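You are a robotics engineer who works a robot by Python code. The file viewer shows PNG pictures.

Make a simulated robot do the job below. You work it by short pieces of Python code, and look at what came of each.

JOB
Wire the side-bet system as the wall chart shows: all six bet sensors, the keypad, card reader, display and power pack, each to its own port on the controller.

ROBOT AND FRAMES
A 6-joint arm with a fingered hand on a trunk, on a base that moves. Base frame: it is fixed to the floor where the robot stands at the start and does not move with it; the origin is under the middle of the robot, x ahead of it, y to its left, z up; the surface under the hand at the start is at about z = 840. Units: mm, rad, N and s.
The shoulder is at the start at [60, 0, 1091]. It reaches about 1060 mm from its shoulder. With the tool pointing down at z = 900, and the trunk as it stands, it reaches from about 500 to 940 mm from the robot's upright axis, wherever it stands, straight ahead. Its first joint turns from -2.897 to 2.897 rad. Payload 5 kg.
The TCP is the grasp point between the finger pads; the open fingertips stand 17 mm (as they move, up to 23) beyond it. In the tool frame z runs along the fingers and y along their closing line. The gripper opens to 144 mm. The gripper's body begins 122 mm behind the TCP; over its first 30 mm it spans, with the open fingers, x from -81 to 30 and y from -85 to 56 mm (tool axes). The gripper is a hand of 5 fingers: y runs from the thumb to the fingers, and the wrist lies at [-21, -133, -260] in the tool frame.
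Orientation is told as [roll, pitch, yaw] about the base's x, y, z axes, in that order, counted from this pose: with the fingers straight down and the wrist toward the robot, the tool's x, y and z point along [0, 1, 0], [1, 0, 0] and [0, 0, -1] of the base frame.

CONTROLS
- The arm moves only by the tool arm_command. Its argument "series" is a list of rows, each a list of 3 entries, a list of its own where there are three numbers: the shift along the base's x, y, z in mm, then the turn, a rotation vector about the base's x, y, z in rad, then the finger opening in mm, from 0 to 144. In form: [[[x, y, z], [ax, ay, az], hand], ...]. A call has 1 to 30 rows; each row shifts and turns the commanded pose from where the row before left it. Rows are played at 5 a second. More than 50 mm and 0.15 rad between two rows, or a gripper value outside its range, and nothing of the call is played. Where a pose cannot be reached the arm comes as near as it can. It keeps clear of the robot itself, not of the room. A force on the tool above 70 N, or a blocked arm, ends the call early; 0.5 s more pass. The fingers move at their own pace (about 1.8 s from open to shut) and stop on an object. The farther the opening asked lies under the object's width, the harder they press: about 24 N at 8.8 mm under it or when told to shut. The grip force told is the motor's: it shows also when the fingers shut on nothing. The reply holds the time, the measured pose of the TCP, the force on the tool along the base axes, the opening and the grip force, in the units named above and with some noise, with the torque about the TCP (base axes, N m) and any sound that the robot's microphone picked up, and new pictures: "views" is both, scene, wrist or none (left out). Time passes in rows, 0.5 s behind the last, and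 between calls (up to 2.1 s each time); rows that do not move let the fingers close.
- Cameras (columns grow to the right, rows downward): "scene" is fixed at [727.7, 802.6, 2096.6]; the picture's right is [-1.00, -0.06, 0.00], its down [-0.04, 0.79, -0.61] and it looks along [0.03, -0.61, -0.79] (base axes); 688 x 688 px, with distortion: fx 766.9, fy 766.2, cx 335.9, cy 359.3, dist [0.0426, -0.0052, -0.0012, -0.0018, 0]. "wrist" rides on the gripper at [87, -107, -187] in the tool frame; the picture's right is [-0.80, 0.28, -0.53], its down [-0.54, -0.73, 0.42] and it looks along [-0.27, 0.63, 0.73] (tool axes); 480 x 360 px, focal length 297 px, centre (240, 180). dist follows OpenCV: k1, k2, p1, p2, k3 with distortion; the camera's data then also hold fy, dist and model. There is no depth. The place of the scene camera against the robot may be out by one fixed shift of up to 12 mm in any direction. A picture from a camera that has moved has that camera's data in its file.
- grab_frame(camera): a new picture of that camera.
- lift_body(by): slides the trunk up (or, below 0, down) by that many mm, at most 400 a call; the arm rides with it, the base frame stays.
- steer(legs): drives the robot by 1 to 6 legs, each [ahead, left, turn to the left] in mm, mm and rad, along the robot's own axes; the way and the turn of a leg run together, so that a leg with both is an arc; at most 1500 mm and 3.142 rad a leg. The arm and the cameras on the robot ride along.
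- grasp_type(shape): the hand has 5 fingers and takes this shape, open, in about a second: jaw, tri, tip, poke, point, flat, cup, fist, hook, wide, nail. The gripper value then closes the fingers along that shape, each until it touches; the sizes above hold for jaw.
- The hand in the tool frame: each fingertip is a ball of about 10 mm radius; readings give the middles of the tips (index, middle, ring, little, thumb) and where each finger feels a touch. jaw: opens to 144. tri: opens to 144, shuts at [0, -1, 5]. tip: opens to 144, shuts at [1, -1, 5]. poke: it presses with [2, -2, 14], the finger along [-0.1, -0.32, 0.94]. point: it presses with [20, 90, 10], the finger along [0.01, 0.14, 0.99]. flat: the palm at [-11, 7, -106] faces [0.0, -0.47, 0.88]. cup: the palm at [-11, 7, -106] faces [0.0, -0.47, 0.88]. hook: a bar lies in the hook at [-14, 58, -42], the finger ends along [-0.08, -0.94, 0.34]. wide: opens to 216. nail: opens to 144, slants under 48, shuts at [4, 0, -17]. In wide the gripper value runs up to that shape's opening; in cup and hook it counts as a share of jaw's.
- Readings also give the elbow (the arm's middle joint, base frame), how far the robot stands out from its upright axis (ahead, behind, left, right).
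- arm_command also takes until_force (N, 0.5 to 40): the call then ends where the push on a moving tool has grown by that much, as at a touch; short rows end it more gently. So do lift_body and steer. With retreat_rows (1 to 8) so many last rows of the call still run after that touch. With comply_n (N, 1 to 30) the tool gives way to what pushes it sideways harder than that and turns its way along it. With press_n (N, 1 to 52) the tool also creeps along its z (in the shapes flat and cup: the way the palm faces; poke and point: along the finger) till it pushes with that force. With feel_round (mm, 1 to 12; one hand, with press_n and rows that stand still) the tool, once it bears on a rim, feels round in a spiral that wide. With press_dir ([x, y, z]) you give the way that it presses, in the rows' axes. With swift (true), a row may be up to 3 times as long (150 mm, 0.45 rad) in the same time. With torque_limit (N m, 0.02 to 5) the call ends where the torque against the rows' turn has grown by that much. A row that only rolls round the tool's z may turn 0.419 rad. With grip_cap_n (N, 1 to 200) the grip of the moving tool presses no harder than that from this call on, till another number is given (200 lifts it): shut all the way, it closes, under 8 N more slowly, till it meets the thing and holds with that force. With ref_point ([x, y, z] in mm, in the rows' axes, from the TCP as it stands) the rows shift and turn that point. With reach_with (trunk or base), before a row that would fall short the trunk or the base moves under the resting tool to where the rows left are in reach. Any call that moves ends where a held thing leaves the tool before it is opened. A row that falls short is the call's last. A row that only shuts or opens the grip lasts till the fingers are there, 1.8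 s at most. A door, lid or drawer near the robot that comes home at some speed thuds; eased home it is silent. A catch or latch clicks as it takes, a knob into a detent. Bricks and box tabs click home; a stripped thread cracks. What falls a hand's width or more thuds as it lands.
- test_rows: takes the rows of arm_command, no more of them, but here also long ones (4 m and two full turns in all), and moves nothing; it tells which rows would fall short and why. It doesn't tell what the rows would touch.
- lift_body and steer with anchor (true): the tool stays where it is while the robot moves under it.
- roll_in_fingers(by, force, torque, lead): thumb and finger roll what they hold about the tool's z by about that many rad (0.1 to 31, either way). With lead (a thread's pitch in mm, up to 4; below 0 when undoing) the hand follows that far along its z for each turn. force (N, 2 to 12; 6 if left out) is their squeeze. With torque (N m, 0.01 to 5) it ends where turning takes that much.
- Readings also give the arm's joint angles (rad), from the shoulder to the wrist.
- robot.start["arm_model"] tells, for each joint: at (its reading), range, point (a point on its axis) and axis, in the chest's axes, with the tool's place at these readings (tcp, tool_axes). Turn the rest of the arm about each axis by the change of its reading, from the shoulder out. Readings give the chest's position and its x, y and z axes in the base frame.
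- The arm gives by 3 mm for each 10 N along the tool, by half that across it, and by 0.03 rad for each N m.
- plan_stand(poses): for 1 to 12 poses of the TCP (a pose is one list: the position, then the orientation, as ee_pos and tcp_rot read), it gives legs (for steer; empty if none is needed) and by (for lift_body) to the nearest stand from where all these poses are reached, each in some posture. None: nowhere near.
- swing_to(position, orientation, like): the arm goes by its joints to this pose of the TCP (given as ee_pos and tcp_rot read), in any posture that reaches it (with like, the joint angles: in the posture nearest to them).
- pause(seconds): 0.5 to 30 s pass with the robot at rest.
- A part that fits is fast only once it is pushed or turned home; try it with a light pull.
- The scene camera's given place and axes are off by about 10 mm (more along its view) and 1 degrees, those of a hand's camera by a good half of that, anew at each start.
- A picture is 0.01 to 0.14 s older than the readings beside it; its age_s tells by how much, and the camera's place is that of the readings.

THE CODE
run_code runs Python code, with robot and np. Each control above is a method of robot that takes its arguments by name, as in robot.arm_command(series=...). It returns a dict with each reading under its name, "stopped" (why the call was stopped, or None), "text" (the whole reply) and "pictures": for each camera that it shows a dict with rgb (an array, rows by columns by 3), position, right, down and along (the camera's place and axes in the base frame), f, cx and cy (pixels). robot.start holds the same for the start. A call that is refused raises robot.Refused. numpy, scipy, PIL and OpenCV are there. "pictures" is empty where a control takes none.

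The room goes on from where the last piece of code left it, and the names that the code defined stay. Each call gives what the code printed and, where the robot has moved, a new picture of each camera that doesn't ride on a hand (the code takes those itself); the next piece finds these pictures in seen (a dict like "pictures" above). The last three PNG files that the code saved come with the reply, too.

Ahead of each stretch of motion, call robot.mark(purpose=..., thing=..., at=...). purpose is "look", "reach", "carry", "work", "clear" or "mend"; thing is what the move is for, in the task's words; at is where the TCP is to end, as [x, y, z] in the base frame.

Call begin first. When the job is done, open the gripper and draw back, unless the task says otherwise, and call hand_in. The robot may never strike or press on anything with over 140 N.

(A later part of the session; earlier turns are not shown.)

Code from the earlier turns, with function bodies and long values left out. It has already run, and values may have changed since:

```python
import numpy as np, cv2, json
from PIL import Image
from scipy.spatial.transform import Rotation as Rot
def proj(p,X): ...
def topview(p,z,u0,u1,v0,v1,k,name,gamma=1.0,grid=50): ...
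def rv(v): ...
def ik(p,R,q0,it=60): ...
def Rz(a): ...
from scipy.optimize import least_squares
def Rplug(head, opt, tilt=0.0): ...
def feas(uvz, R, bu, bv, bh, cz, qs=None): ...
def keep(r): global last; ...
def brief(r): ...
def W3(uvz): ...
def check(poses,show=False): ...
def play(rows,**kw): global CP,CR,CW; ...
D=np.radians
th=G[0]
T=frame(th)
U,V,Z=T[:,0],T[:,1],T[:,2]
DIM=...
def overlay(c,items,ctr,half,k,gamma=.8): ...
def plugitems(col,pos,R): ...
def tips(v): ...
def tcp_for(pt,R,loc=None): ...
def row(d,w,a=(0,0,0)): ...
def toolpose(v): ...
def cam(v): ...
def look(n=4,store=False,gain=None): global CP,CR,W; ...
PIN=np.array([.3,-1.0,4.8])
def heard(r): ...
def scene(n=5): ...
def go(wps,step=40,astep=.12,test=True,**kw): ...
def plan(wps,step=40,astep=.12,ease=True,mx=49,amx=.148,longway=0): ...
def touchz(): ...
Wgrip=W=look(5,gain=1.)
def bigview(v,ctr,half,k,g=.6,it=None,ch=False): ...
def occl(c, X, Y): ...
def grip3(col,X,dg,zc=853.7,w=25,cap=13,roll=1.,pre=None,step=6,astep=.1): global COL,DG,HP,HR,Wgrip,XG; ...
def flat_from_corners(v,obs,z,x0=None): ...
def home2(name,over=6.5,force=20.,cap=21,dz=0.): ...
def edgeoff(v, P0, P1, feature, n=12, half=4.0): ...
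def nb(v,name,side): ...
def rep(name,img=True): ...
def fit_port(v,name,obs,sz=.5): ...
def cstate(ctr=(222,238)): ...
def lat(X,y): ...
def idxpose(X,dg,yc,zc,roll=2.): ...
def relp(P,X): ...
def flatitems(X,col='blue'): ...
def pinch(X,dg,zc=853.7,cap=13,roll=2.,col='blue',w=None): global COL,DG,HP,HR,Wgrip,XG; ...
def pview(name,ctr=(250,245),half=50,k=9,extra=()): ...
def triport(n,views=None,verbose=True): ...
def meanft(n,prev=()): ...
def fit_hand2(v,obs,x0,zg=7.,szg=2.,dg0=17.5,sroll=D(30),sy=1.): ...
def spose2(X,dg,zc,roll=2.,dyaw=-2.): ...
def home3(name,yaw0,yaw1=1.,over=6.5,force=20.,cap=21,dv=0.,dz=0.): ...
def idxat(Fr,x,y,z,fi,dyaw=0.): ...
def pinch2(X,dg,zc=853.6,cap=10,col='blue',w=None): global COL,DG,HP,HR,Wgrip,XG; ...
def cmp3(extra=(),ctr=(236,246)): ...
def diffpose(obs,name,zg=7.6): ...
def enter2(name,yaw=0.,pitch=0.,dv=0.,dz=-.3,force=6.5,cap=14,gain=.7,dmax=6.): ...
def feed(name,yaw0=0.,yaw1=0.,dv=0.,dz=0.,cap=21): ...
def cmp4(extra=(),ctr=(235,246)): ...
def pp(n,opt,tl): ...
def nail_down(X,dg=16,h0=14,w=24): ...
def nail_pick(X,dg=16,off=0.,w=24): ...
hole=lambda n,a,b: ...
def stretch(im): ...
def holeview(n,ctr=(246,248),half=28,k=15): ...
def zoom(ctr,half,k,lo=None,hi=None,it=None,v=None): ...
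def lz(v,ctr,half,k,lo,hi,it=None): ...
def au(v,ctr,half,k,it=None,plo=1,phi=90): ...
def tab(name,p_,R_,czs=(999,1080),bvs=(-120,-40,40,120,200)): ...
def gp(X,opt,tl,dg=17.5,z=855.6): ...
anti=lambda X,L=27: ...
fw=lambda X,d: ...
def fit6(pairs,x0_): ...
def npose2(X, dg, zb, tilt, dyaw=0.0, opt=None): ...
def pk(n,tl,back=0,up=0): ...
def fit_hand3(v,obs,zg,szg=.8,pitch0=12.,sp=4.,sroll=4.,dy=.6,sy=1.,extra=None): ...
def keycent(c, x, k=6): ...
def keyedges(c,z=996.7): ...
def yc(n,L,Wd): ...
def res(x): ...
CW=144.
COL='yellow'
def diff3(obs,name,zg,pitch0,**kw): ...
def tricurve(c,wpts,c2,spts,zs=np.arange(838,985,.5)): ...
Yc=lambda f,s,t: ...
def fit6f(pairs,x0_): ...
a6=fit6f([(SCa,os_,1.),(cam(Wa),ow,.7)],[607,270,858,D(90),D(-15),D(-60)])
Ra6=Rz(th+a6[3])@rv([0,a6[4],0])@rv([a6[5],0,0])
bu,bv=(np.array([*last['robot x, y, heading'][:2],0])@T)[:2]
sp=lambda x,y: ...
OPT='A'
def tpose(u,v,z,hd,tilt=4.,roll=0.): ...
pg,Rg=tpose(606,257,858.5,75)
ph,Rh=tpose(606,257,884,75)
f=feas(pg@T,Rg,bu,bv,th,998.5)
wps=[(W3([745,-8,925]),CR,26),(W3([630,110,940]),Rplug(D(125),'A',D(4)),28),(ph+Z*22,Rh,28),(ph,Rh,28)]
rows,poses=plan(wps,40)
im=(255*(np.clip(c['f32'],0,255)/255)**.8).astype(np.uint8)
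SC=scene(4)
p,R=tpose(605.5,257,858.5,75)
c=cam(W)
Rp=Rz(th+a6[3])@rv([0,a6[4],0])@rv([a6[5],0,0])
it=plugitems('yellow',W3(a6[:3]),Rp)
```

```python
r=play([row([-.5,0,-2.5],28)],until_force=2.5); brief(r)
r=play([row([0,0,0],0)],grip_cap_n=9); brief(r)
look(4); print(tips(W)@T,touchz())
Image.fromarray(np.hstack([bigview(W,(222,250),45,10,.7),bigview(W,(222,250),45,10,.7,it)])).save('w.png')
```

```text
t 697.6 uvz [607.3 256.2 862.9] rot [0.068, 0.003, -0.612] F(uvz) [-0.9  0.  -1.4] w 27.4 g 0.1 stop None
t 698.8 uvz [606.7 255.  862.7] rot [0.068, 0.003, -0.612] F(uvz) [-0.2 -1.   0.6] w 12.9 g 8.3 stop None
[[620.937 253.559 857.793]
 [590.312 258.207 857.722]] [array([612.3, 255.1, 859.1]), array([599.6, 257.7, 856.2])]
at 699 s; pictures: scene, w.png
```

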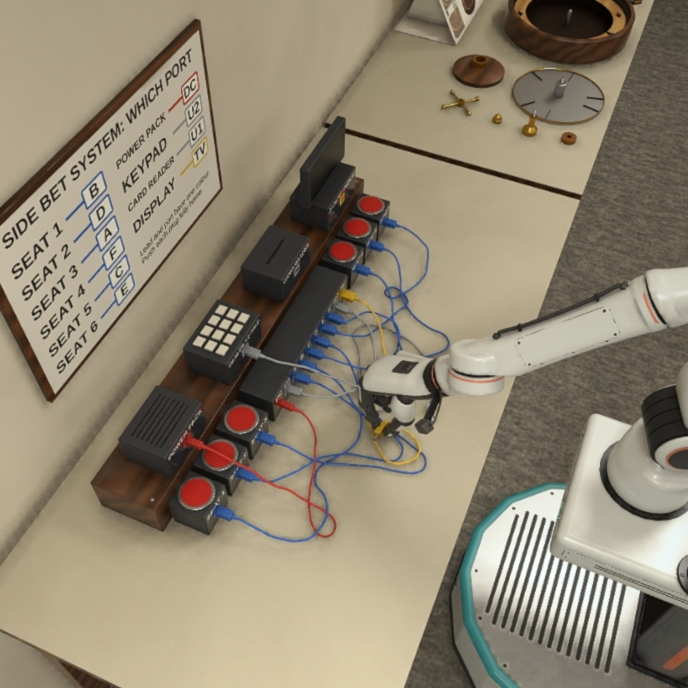

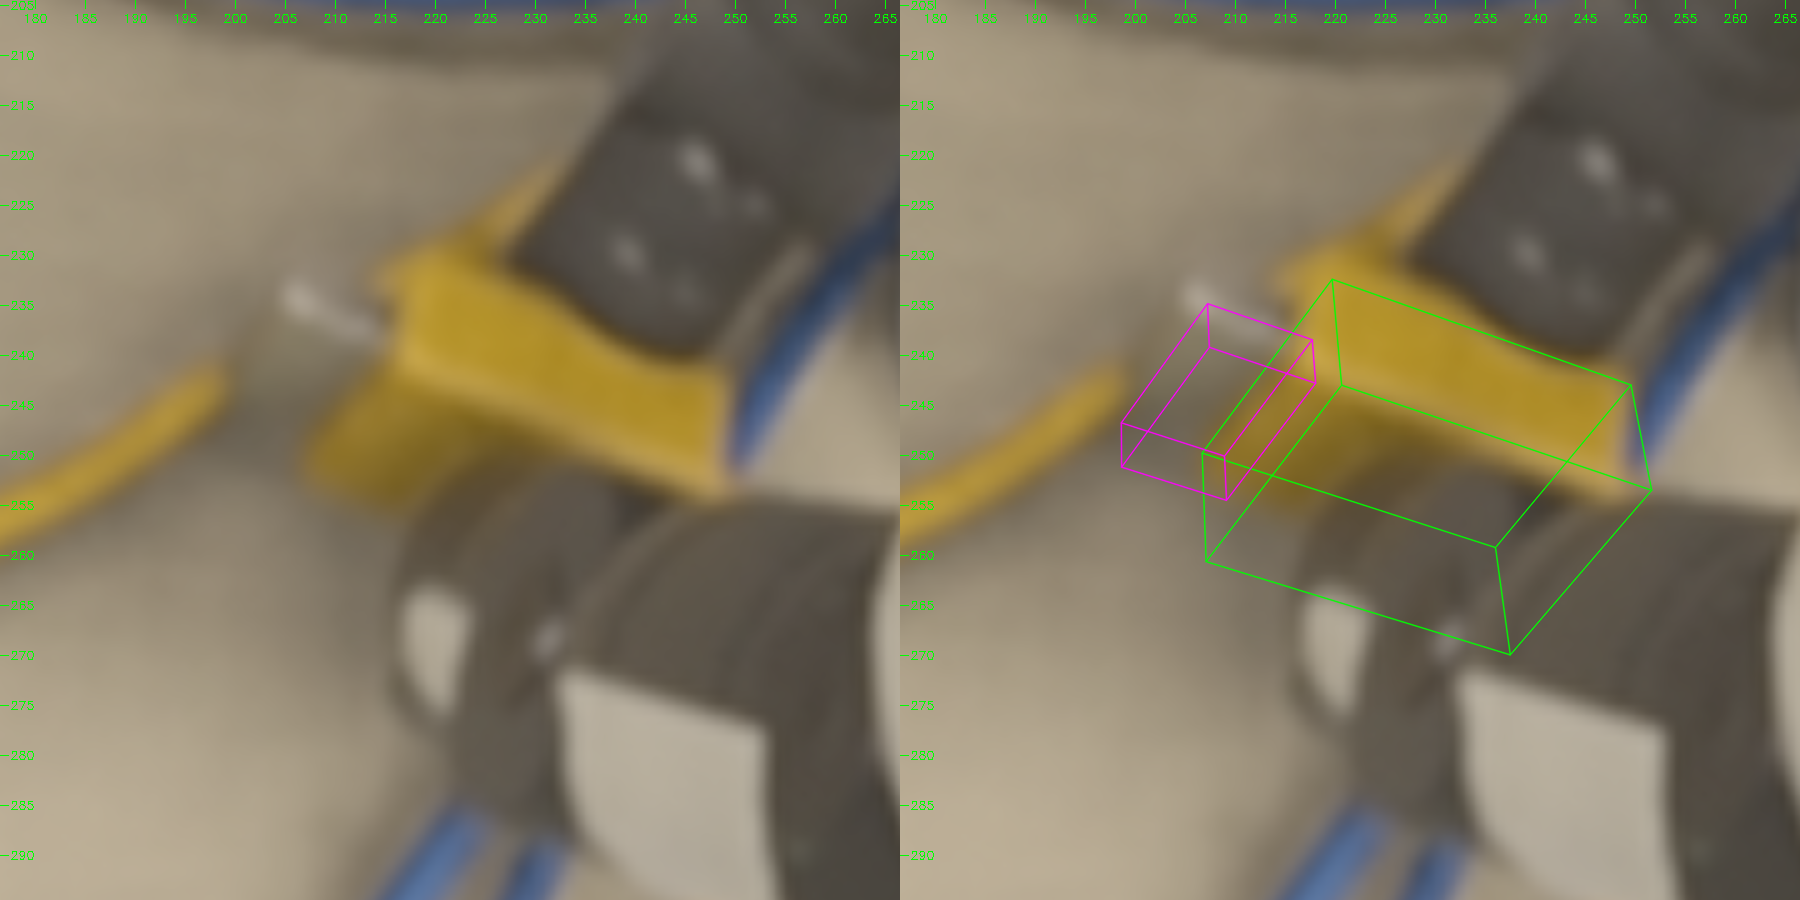

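```python
p1,R1=tpose(604,252,885,72); p2,R2=tpose(597,205,950,45); p3,R3=tpose(585,90,985,0)
rows,poses=plan([(p1,R1,0),(p2,R2,0),(p3,R3,0)],30,.11); print(len(rows),check(poses)[:2])
robot.mark(purpose='carry',thing='display lead plug (yellow)',at=tpose(545,-220,858,-60)[0].tolist())
r=go([(p1,R1,0),(p2,R2,0),(p3,R3,0)],step=30,astep=.11,grip_cap_n=11)
look(4); print(tips(W)@T,touchz())
c=cam(W)
im=(255*(np.clip(c['f32'],0,255)/255)**.8).astype(np.uint8)
Image.fromarray(cv2.resize(im,None,fx=3,fy=3,interpolation=cv2.INTER_CUBIC)).save('w.png')
SC=scene(4)
topview(SC,846,380,960,-420,480,1.6,'top.png');
```

```text
14 (np.float64(4.3694456407070766e-05), np.float64(0.1193349731602692))
t 702.6 uvz [584.6  89.5 990.7] rot [0.068, -0.003, -1.927] F(uvz) [-0.4  0.5 -0.2] w 9.0 g 10.9 stop None
[[586.909  77.363 987.396]
 [585.735 102.866 988.335]] [array([586.9,  81.4, 986.6]), array([586. ,  93.1, 987.6])]
at 705 s; pictures: scene, w.png, top.png
```

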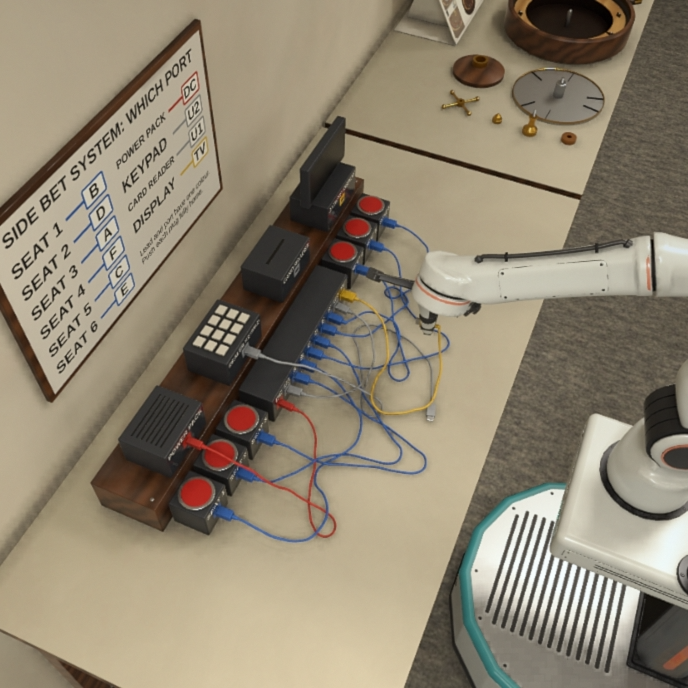

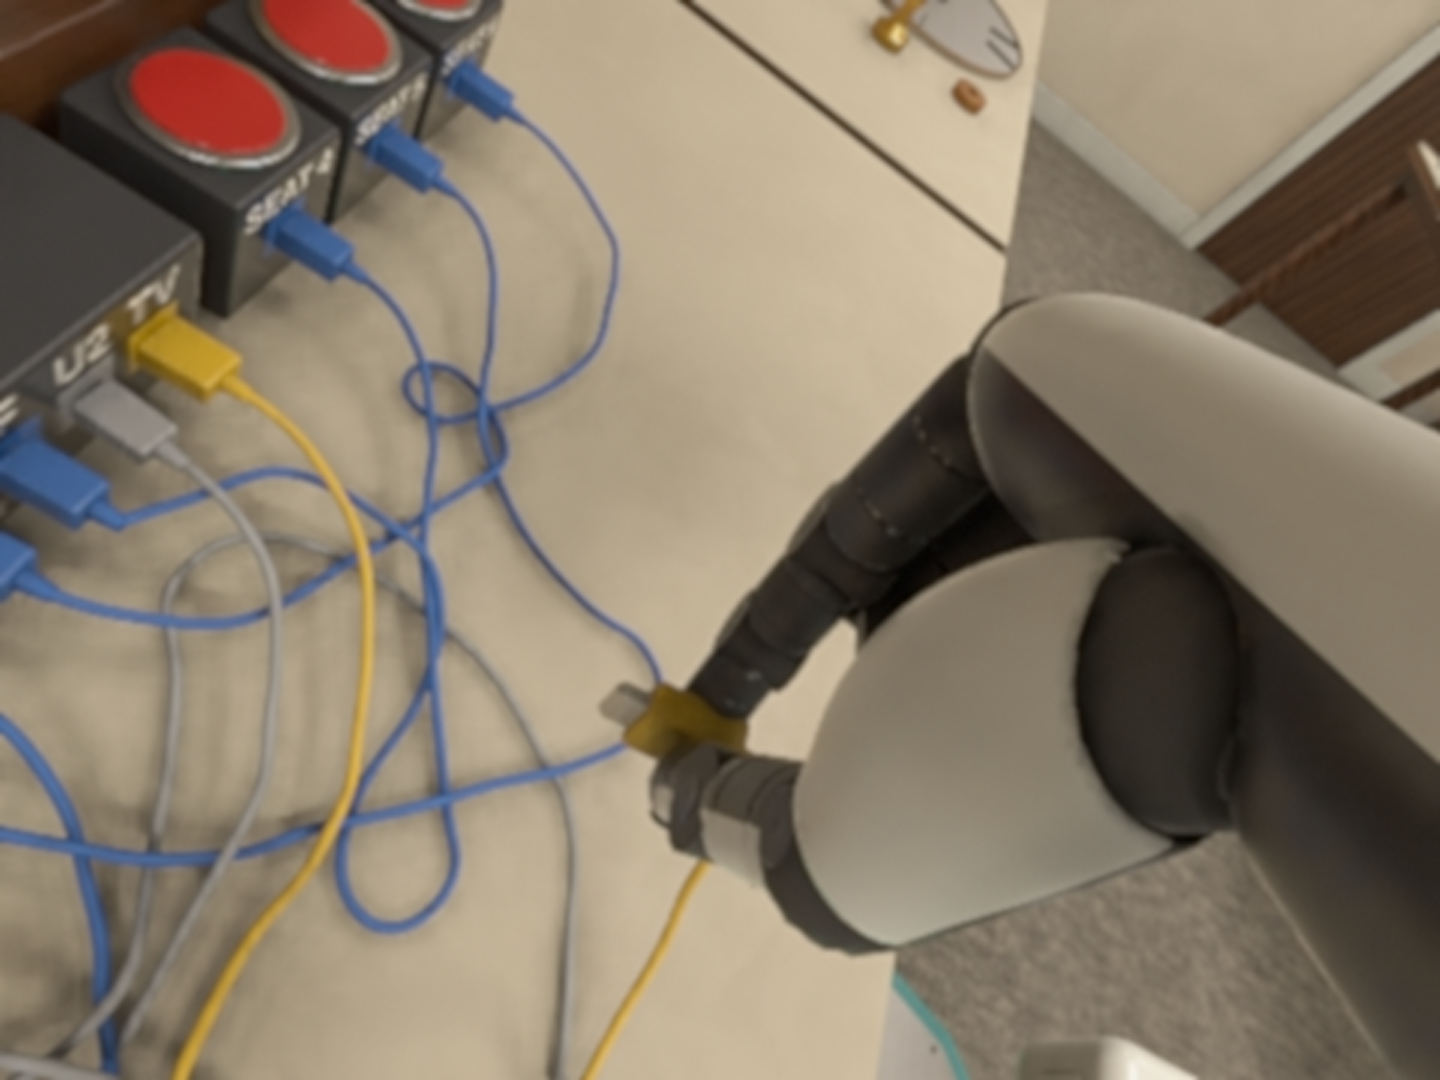

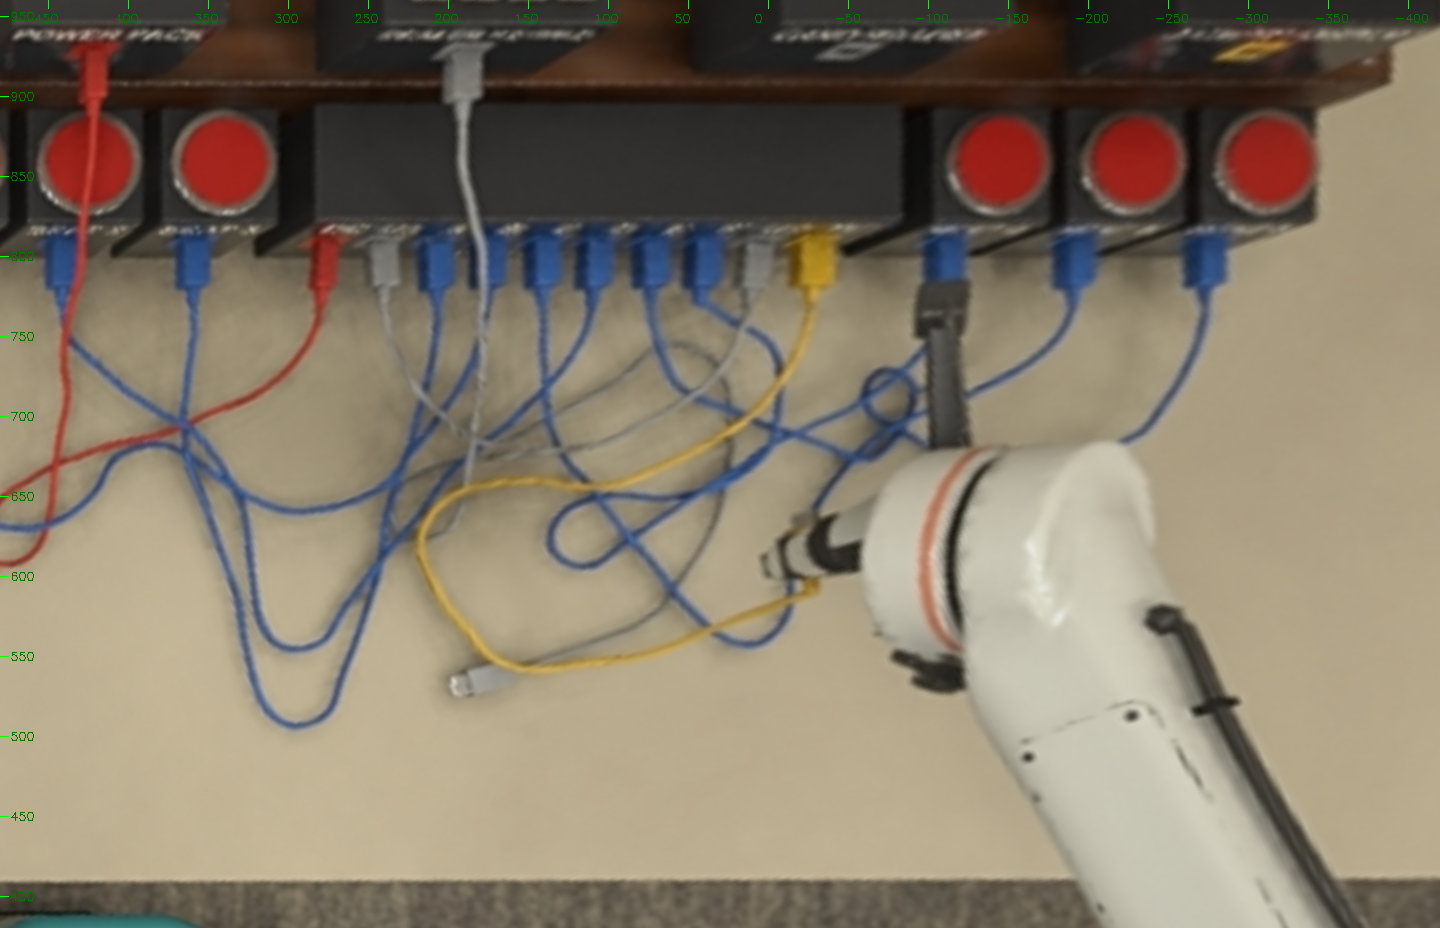

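```python
for hd,u,v in [(-80,585,-240),(-95,585,-240),(-105,590,-240)]:
    wps=[(*tpose(560,-40,975,-45),0),(*tpose(560,-160,925,-80),0),(*tpose(u,v,880,hd),0)]
    rows,poses=plan(wps,35,.12); w,j,q=check(poses); print(hd,len(rows),w,j,np.round(q,2))
    C=np.array(last['chest axes']).T; c_=np.array(last['chest position'])
    print(' sv',ik(C.T@(poses[-1][0]-c_),C.T@poses[-1][1],q)[1:])
    X=(u+14*np.cos(D(hd)),v+14*np.sin(D(hd)),D(hd))
    p,R=npose2(X,17,851,10,0,'A'); print(' nail',ik(C.T@(p-c_),C.T@R,q))
print([ (j['range']) for j in robot.start['arm_model']['joints']] if 'joints' in robot.start['arm_model'] else robot.start['arm_model'].keys())
```

```text
-80 17 5.1811515909163476e-05 0.08153177819007795 [ 0.5   0.71  0.    1.19 -1.17  2.14  1.8 ]
 sv (np.float64(1.6464547358369862e-05), np.float64(1.0))
 nail (array([ 0.459,  0.716,  0.   ,  1.332, -1.1  ,  1.905,  2.075]), np.float64(1.8430886644265185e-06), np.float64(0.2810221371736005))
-95 16 9.76113567597809e-05 0.14386510923048546 [ 0.53  0.81  0.    1.03 -1.22  2.37  1.83]
 sv (np.float64(7.870604854465258e-05), np.float64(1.0))
 nail (array([ 0.491,  0.817,  0.   ,  1.16 , -1.111,  2.129,  2.113]), np.float64(1.6766672283776785e-06), np.float64(0.231543975146525))
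-105 17 7.153929056126502e-05 0.1500239068078426 [ 0.55  0.89  0.    0.9  -1.28  2.56  1.82]
 sv (np.float64(8.152120931853945e-06), np.float64(1.0))
 nail (array([ 0.514,  0.898,  0.   ,  1.019, -1.138,  2.298,  2.122]), np.float64(1.0052402524126287e-06), np.float64(0.188051449295263))
dict_keys(['at', 'range', 'point', 'axis', 'slides', 'tcp', 'tool_axes'])
at 705 s; pictures: none, as the robot has not moved
```

```python
wps=[(*tpose(565,-40,975,-45),0),(*tpose(565,-165,925,-82,4,8),0),(*tpose(588,-245,882,-92,4,16),0)]
rows,poses=plan(wps,35,.12); print(len(rows),check(poses))
r=go(wps,step=35,astep=.12)
look(4); print(tips(W)@T,touchz())
p,R=toolpose(W); print(((np.array(last['fingertips'])@R.T+p)@T).round(1))
c=cam(W)
im=(255*(np.clip(c['f32'],0,255)/255)**.8).astype(np.uint8)
Image.fromarray(cv2.resize(im,None,fx=3,fy=3,interpolation=cv2.INTER_CUBIC)).save('w.png')
Image.fromarray(bigview(W,(226,243),35,14,.6)).save('w2.png')
SC=scene(4)
topview(SC,846,380,960,-420,480,1.6,'top.png');
```

```text
16 (np.float64(2.3502559595802466e-05), np.float64(0.07529349513470662), array([ 0.584,  0.564,  0.   ,  1.362, -0.814,  1.814,  2.088]))
t 710.4 uvz [ 585.8 -244.6  888.6] rot [0.066, 0.275, 2.772] F(uvz) [ 0.1 -0.1 -0.6] w 7.6 g 10.6 stop None
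[[ 577.373 -247.384  880.634]
 [ 600.863 -245.86   888.763]] [array([ 580.6, -246.4,  881.2]), array([ 592.6, -245.7,  885.5])]
[[ 577.4 -247.4  880.6]
 [ 567.8 -227.5  968.8]
 [ 568.4 -202.7  976.5]
 [ 567.6 -185.3  982.6]
 [ 600.9 -245.9  888.8]]
at 712 s; pictures: scene, w.png, w2.png, top.png
```

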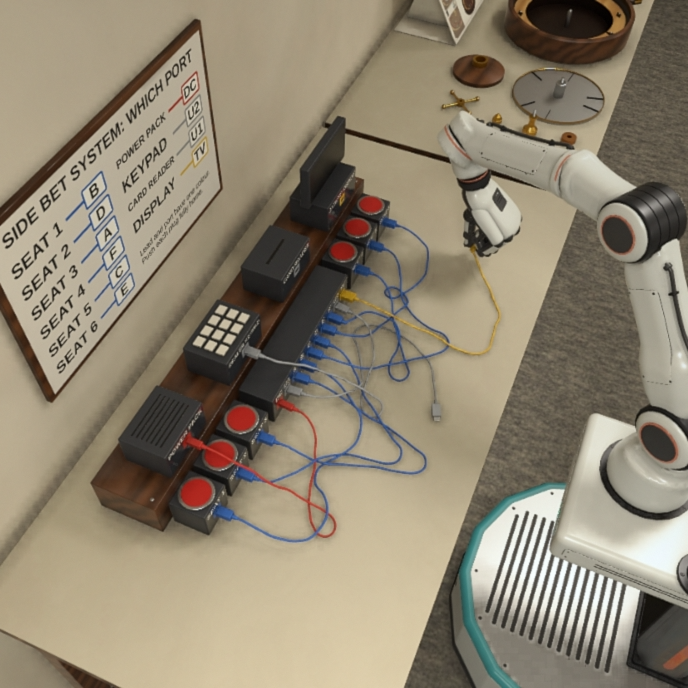

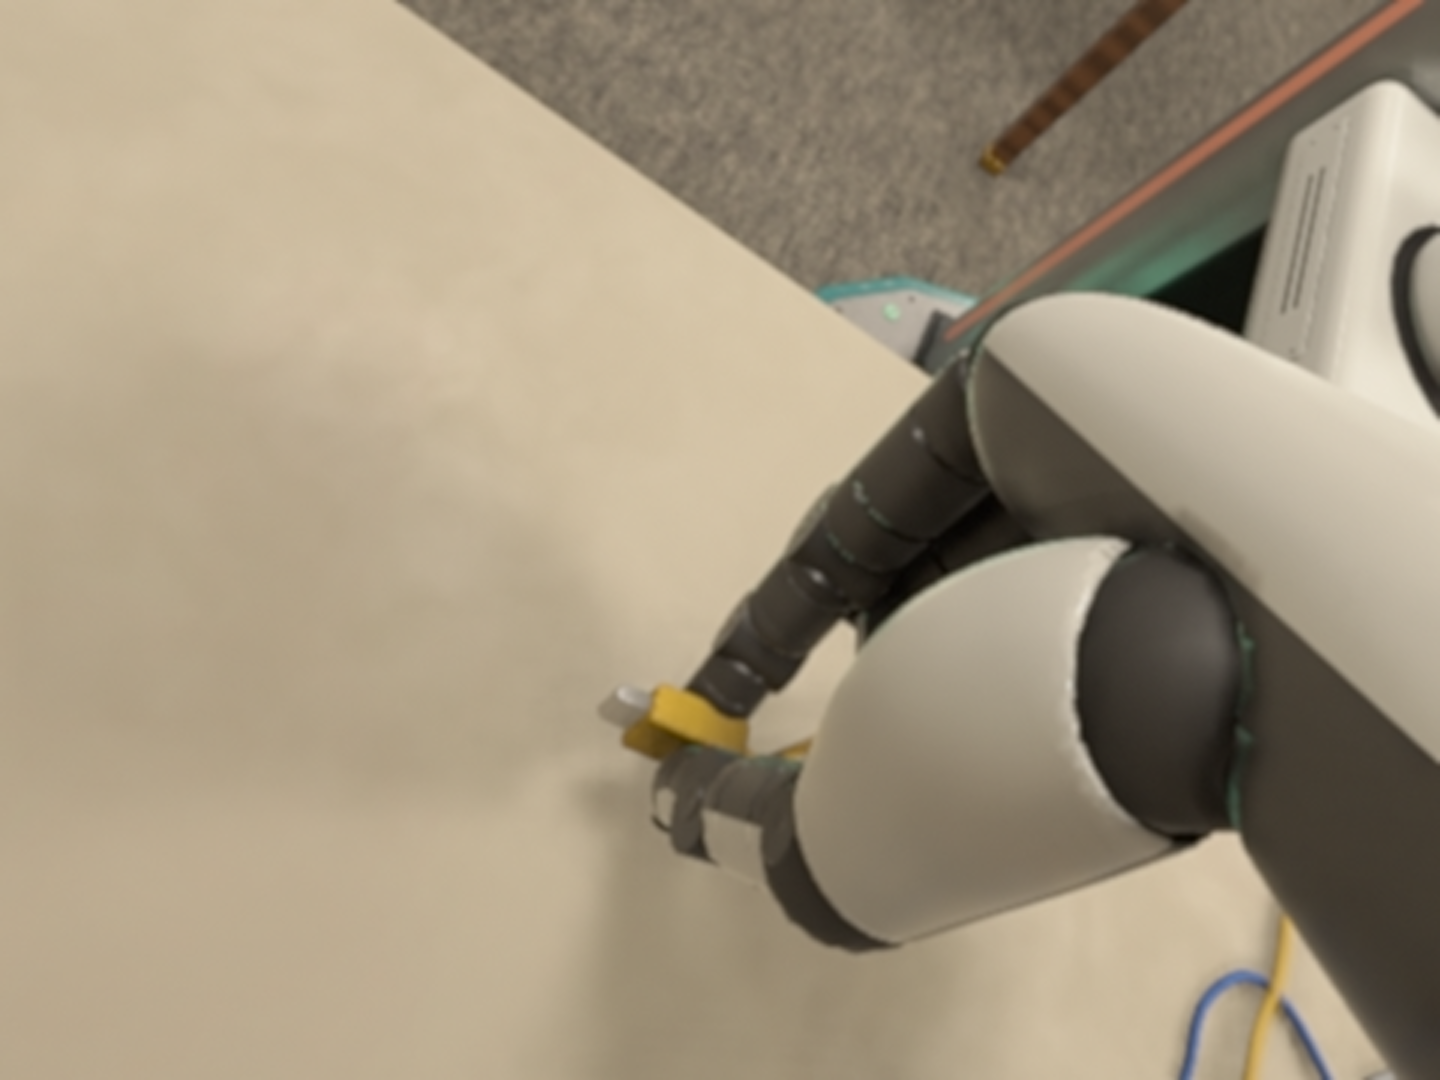

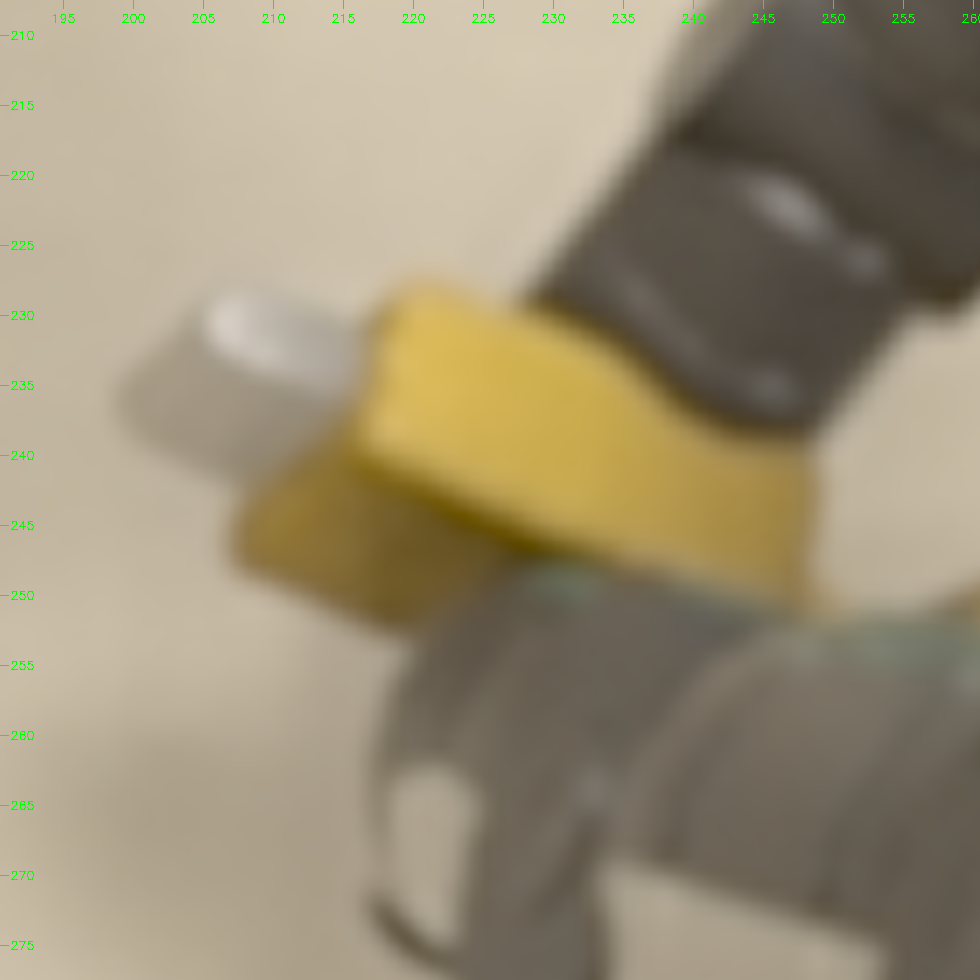

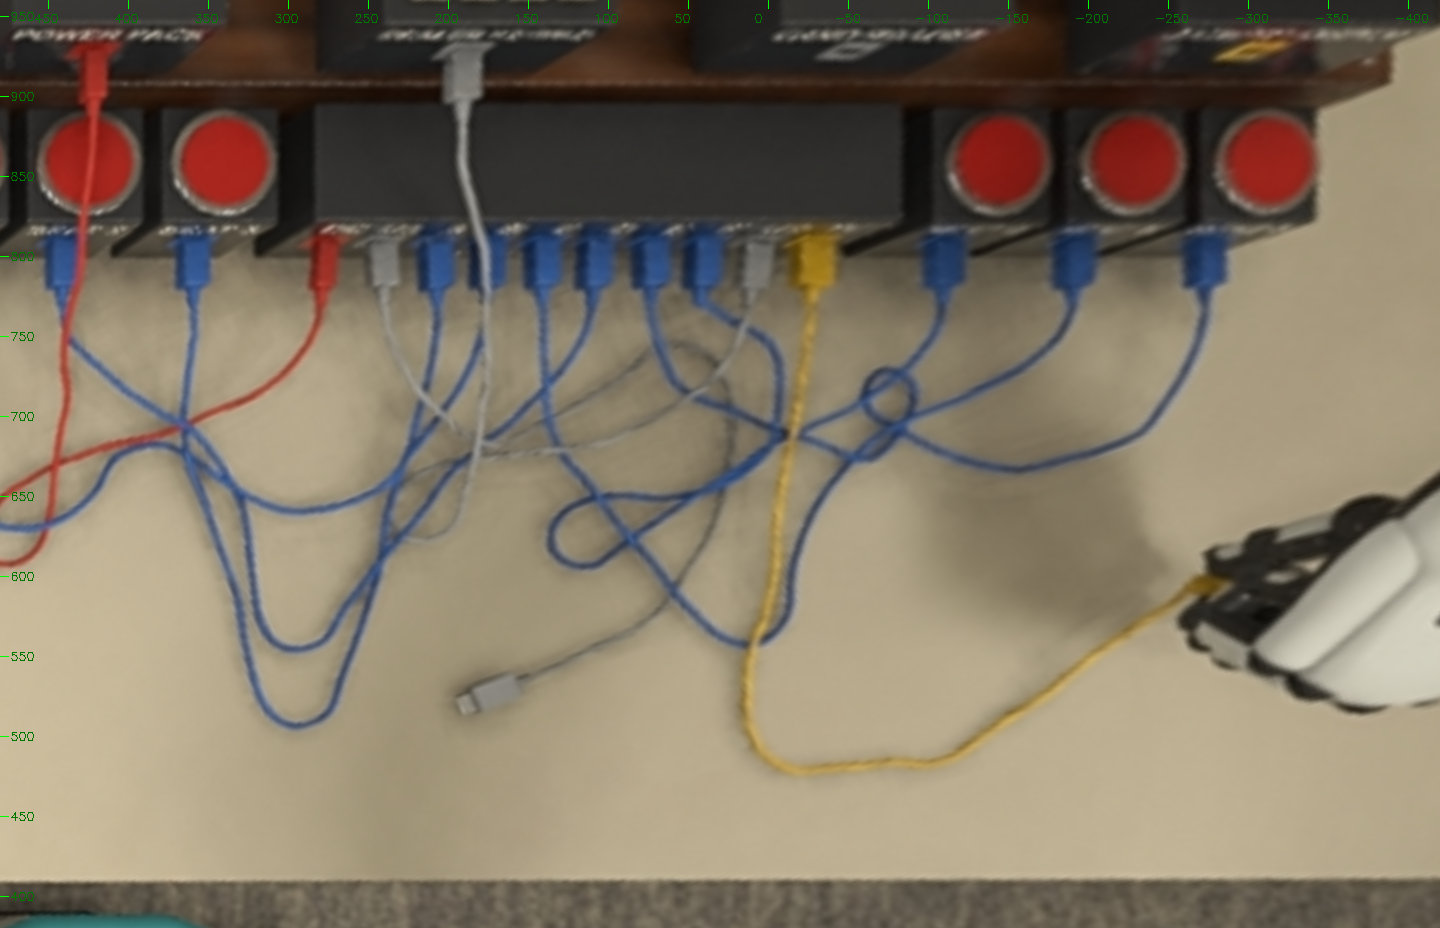

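```python
r=go([(*tpose(590,-248,866,-64,4,18),0)],step=12,astep=.1)
look(3); print(tips(W)@T,touchz())
r=play([row([0,0,-4],0)]*4,until_force=2.); brief(r)
look(4); print(tips(W)@T,touchz())
c=cam(W)
Image.fromarray(bigview(W,(236,243),50,10,.6)).save('w2.png')
SC=scene(4)
topview(SC,846,420,720,-380,50,3,'top.png');
```

```text
t 716.7 uvz [ 586.7 -248.5  871.2] rot [0.072, 0.313, -3.015] F(uvz) [-0.2  0.2 -0.9] w 8.2 g 11.2 stop None
[[ 581.112 -255.14   863.359]
 [ 599.818 -243.745  872.138]] [array([ 583.8, -253.6,  864.2]), array([ 594.3, -247.4,  869.5])]
t 718.5 uvz [ 588.1 -247.5  860.2] rot [0.072, 0.313, -3.015] F(uvz) [ 0.8 -0.4  0.5] w 8.5 g 11.5 stop stopped in row 4: the force on the tool changed by as much as was asked; the commanded pose now lies on the row's line, as far along as the tool got
[[ 581.365 -254.4    852.242]
 [ 601.246 -243.038  860.129]] [array([ 585.1, -252.4,  853.4]), array([ 593.9, -246.8,  857.6])]
at 720 s; pictures: scene, w2.png, top.png
```

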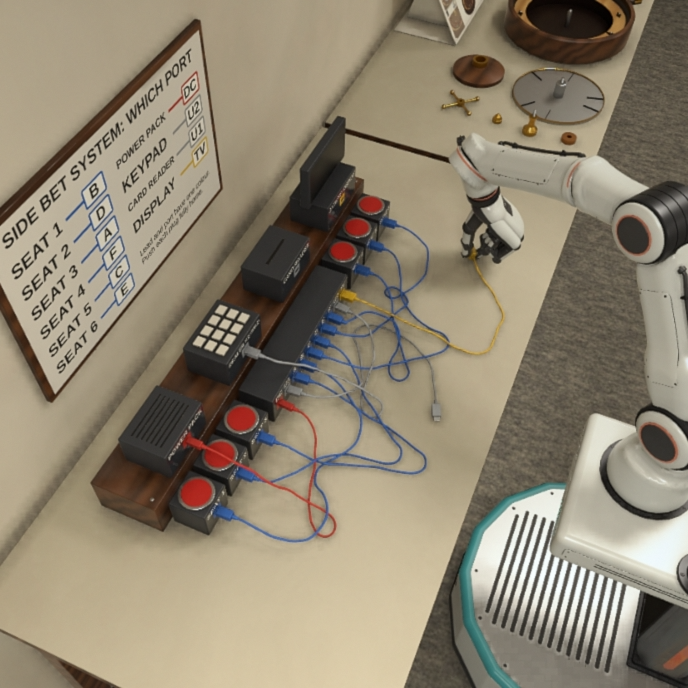

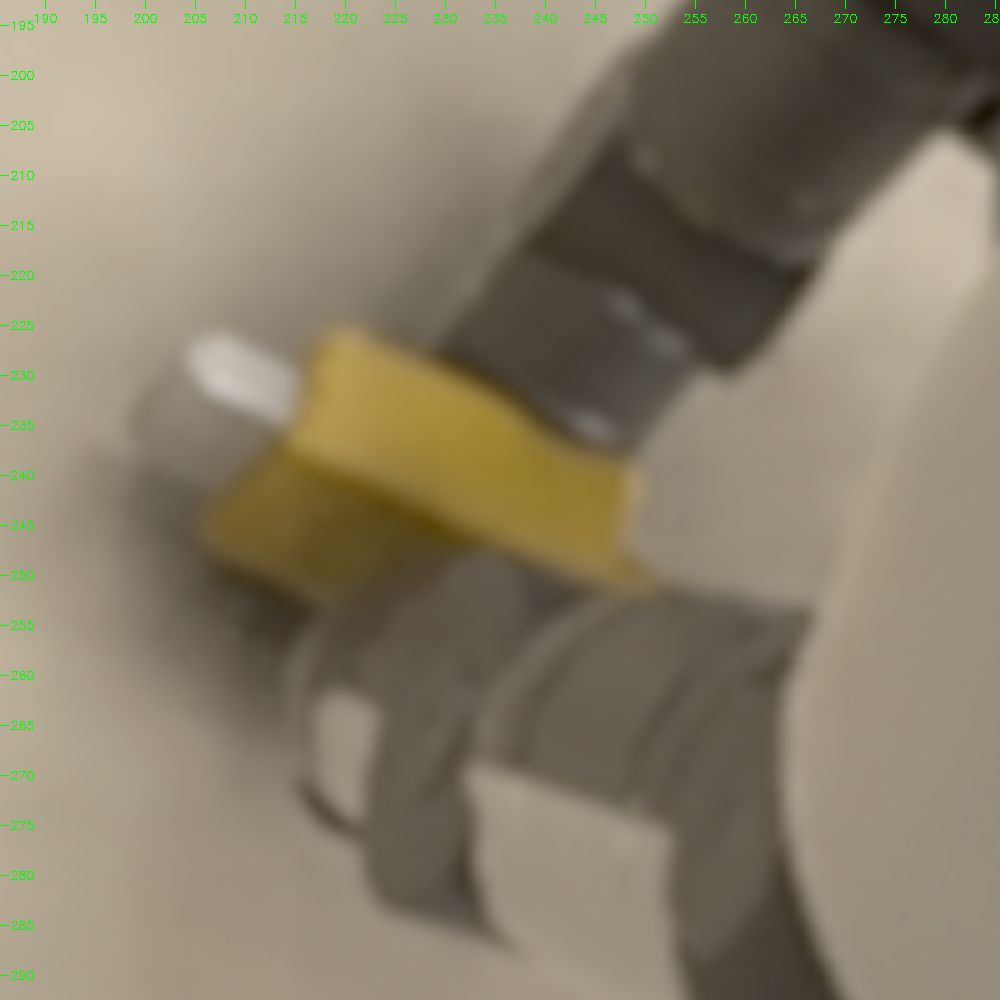

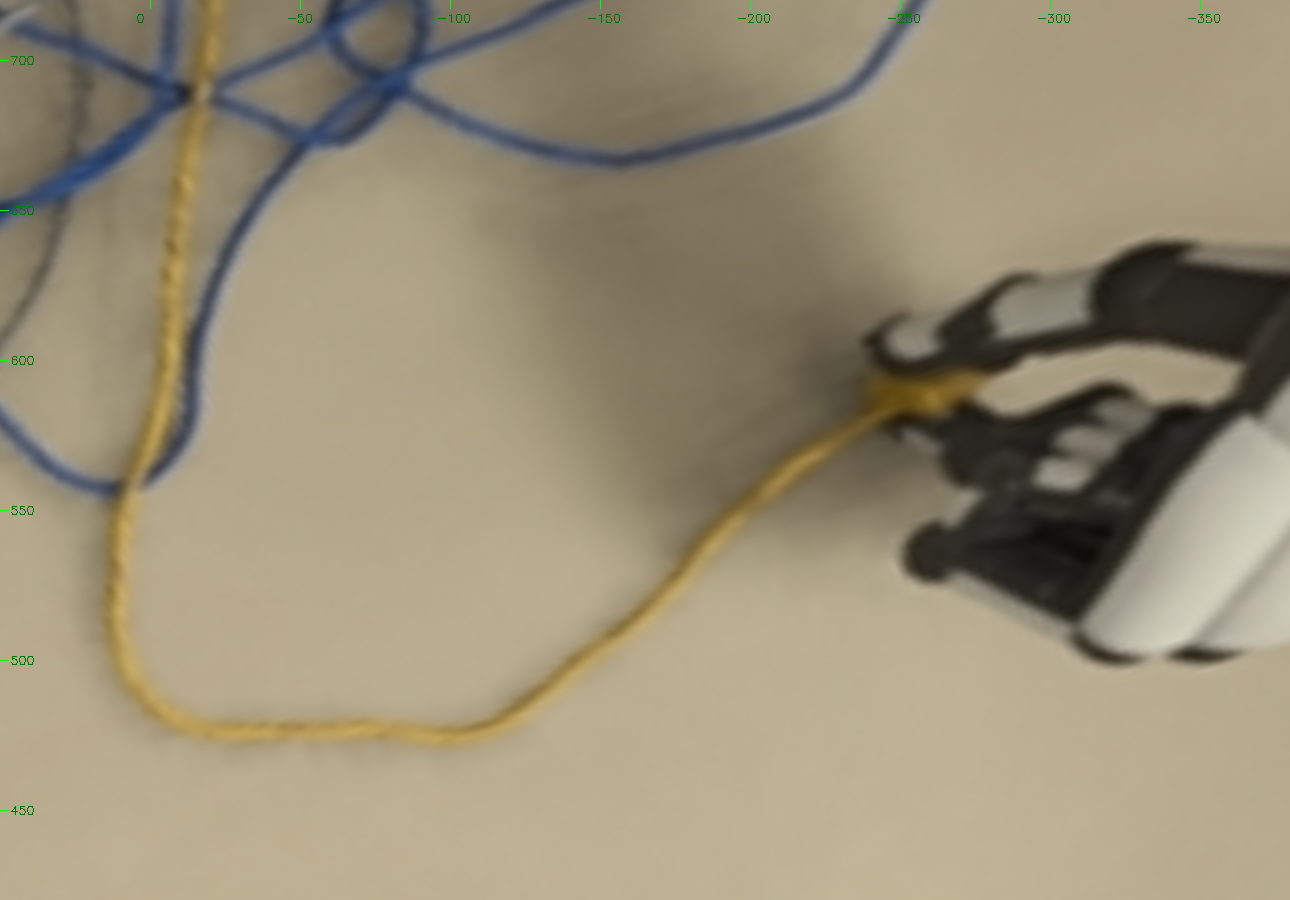

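```python
p,R=toolpose(W); f=np.array(last['fingertips']); print(f[[0,4]])
thb=p+R@f[4]; hd=-62.
d=T@np.array([np.cos(D(hd-90)),np.sin(D(hd-90)),0])
off=CP-p
print('off',off@T)
rows=[];pp,RR=CP,CR; n=7
for i in range(1,n+1):
    s=i/n; w=11+(48-11)*s; rl=18*(1-min(1,s*1.15))
    Rn=Rplug(D(-64),'A',D(4))@rv([D(rl),0,0])
    loc=f[4]+np.array([0,-(w-8.5)/2,0])
    tgt=thb+d*7*s+np.array([0,0,-1.0*s])
    pn=tgt-Rn@loc+off
    idx=(pn-off+Rn@(f[0]+np.array([0,(w-8.5)/2,0])))@T
    rows.append([(pn-pp).tolist(),Rot.from_matrix(Rn@RR.T).as_rotvec().tolist(),w]); pp,RR=pn,Rn
    print(i,round(w,1),round(rl,1),(tgt@T).round(1),idx.round(1),np.linalg.norm(rows[-1][0]).round(1))
```

```text
[[  2.   10.7   5. ]
 [  1.2 -13.5   4.5]]
off [0.128 0.738 0.052]
1 16.3 15.0 [ 600.4 -243.5  860. ] [ 573.3 -258.3  851.3] 4.7
2 21.6 12.1 [ 599.5 -244.   859.8] [ 567.4 -261.1  851.6] 3.6
3 26.9 9.1 [ 598.6 -244.4  859.7] [ 561.5 -264.   852.5] 3.6
4 32.1 6.2 [ 597.7 -244.9  859.6] [ 555.5 -266.8  854. ] 3.6
5 37.4 3.2 [ 596.8 -245.4  859.4] [ 549.6 -269.6  856. ] 3.7
6 42.7 0.3 [ 595.9 -245.9  859.3] [ 543.8 -272.2  858.6] 3.7
7 48.0 0 [ 595.1 -246.3  859.1] [ 538.2 -275.   858.7] 3.6
at 720 s; pictures: none, as the robot has not moved
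```

```python
rows=[];pp,RR=CP,CR; n=7
for i in range(1,n+1):
    s=i/n; w=11+(48-11)*s; rl=18*(1-min(1,s*1.5))
    Rn=Rplug(D(-64),'A',D(4))@rv([D(rl),0,0])
    loc=f[4]+np.array([0,-(w-8.5)/2,0])
    tgt=thb+d*7*s+np.array([0,0,-1.0*s])
    pn=tgt-Rn@loc+off
    rows.append([(pn-pp).tolist(),Rot.from_matrix(Rn@RR.T).as_rotvec().tolist(),w]); pp,RR=pn,Rn
robot.mark(purpose='work',thing='display lead plug (yellow), laid flat for the grip across its width',at=pp.tolist())
r=play(rows); brief(r); print(heard(r))
look(4); print(tips(W)@T,touchz())
Image.fromarray(bigview(W,(226,243),50,10,.6)).save('w2.png')
SC=scene(4)
topview(SC,846,420,720,-380,50,3,'top.png');
```

```text
t 721.7 uvz [ 564.8 -259.6  861.6] rot [0.069, 0.002, -3.045] F(uvz) [0.2 1.4 0.3] w 45.6 g 0.0 stop None
[]
[[ 534.656 -274.351  855.539]
 [ 596.813 -244.41   857.983]] []
at 722 s; pictures: scene, w2.png, top.png
```

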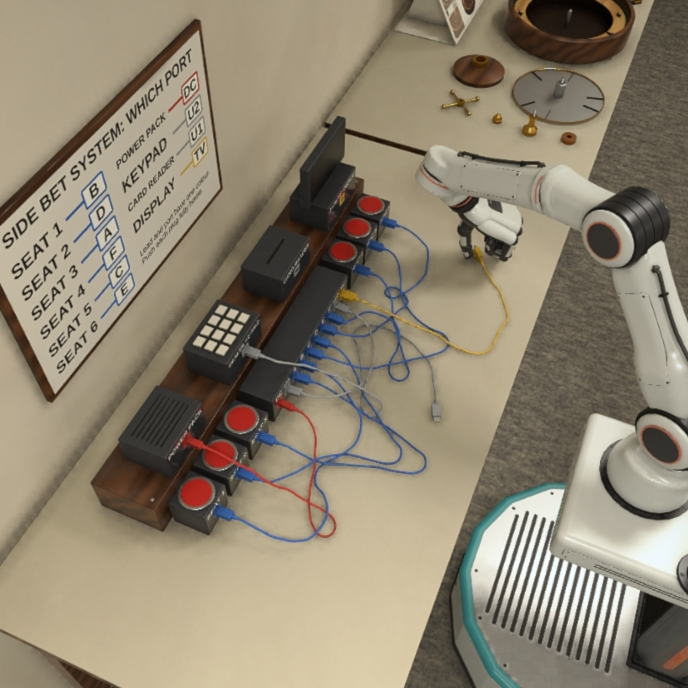

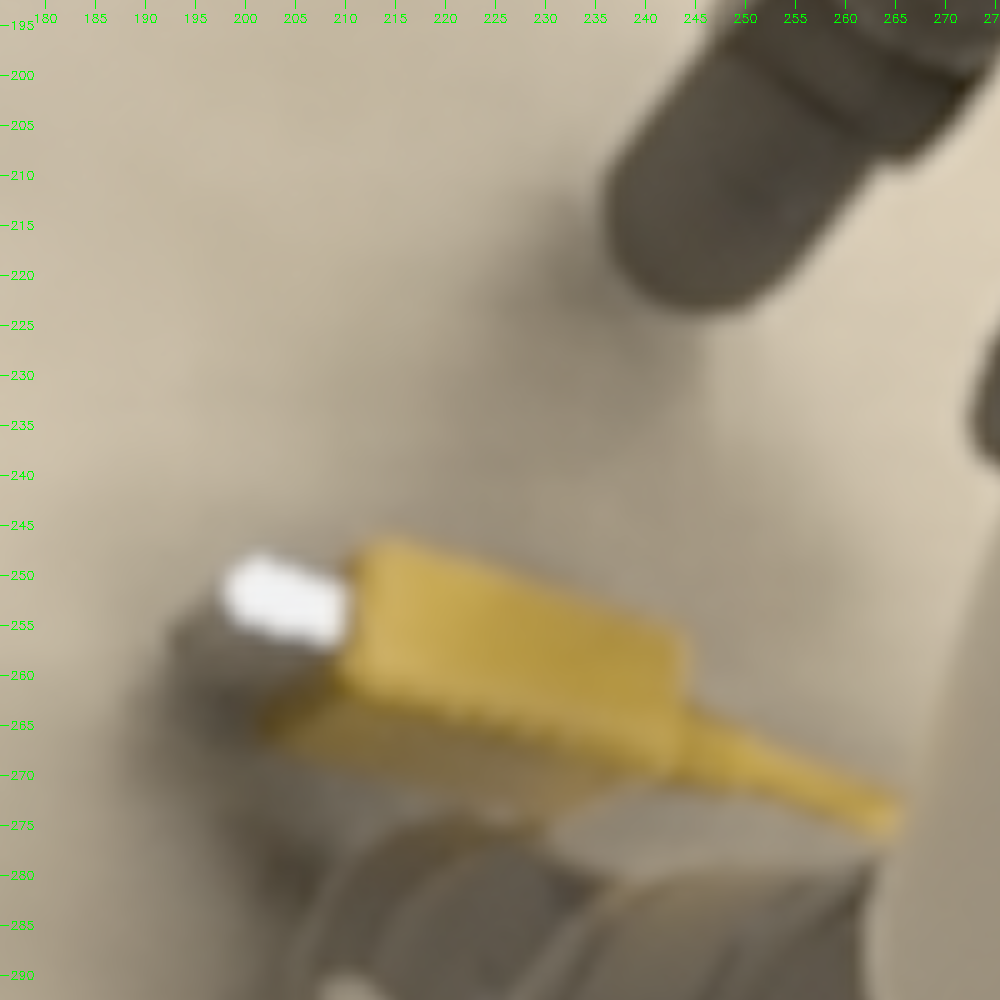

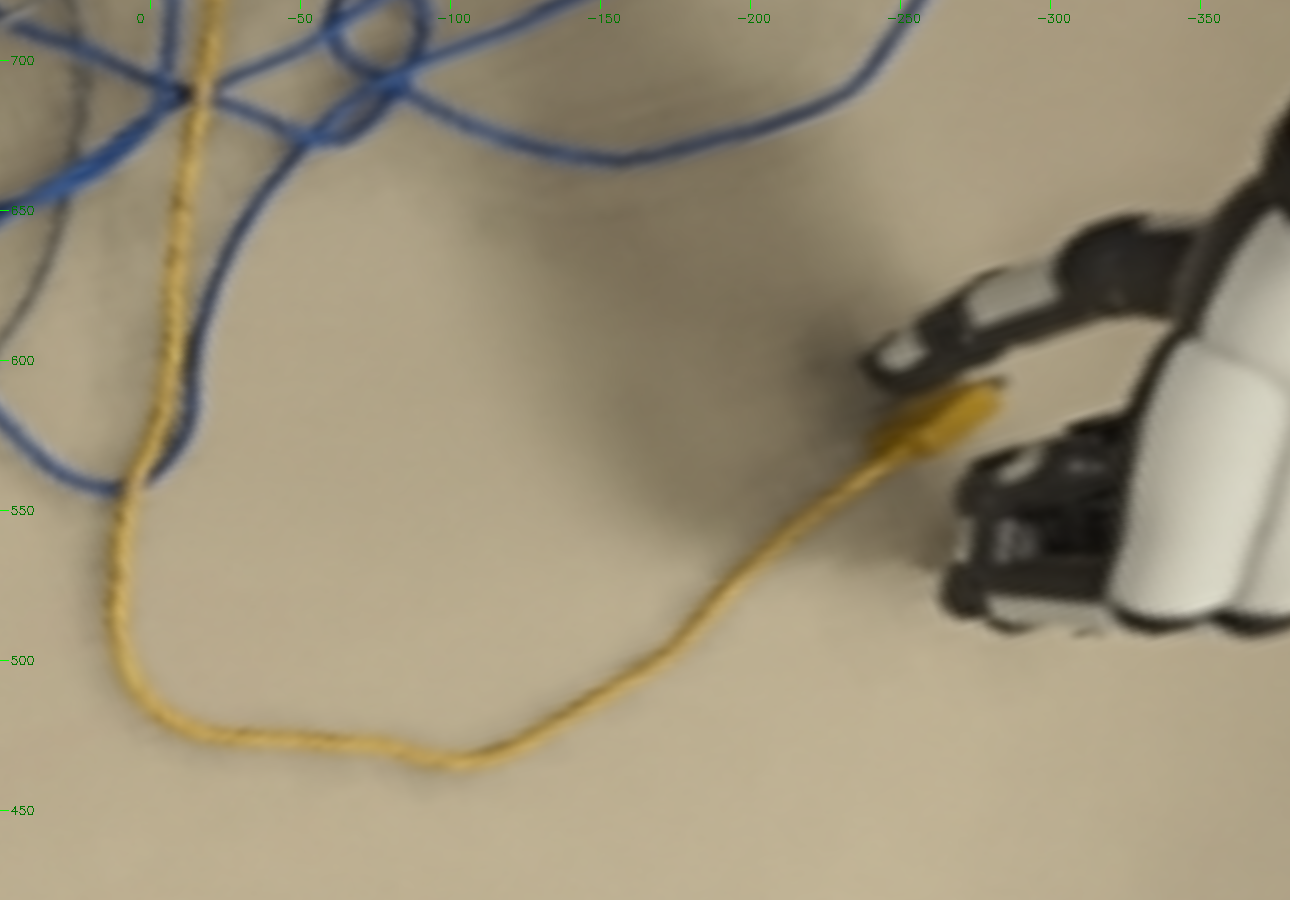

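```python
print(DIM['yellow']); 
c=cam(W)
L=27.5
def P3(x,y,z): return np.array([x,y,z],float)
# roll -90: plug's top (+z) faces thumb (left); plug's right (-y) is up
obs=[(P3(0,-10.5,5.75),(209.3,260.8)),(P3(-L,-10.5,5.75),(243.5,271)),(P3(0,-10.5,-5.75),(211,245.7)),(P3(-L,-10.5,-5.75),(245,256.2)),(P3(0,10.5,5.75),(200.3,265.3))]
def res(x):
    Rp=Rz(th+x[2])@rv([x[3],0,0]); z=840.5+10.5*abs(np.sin(x[3]))+5.75*abs(np.cos(x[3]))
    return (proj(c,np.array([o[0] for o in obs])@Rp.T+W3([x[0],x[1],z]))-np.array([o[1] for o in obs])).ravel()
s=least_squares(res,[585,-265,D(-60),D(-88)]); print(s.x[:2],np.degrees(s.x[2:]),s.fun.round(1)); a7=s.x
Rp=Rz(th+a7[2])@rv([a7[3],0,0]); it=plugitems('yellow',W3([a7[0],a7[1],851]),Rp)
p,R=toolpose(W); tb=tips(W)
it2=it+[('ball',np.r_[tb[0],10],(255,0,0)),('ball',np.r_[tb[1],10],(255,0,0))]
Image.fromarray(bigview(W,(226,253),55,10,.6,it2)).save('w2.png')
print(((tb-W3([a7[0],a7[1],851]))@Rz(th+a7[2])).round(1))
```

```text
{'L': 27.5, 'W': 21.0, 'H': 11.0, 'tl': 9.0, 'tw': 14.0, 'th': 4.5}
[ 587.11  -269.983] [-52.075 -95.704] [ 0.1  0.5 -0.5 -0.1  1.6 -0.1  0.3 -0.5 -1.6  0.2]
[[-28.8 -44.1   4.5]
 [-14.2  23.4   7. ]]
at 722 s; pictures: w2.png
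```

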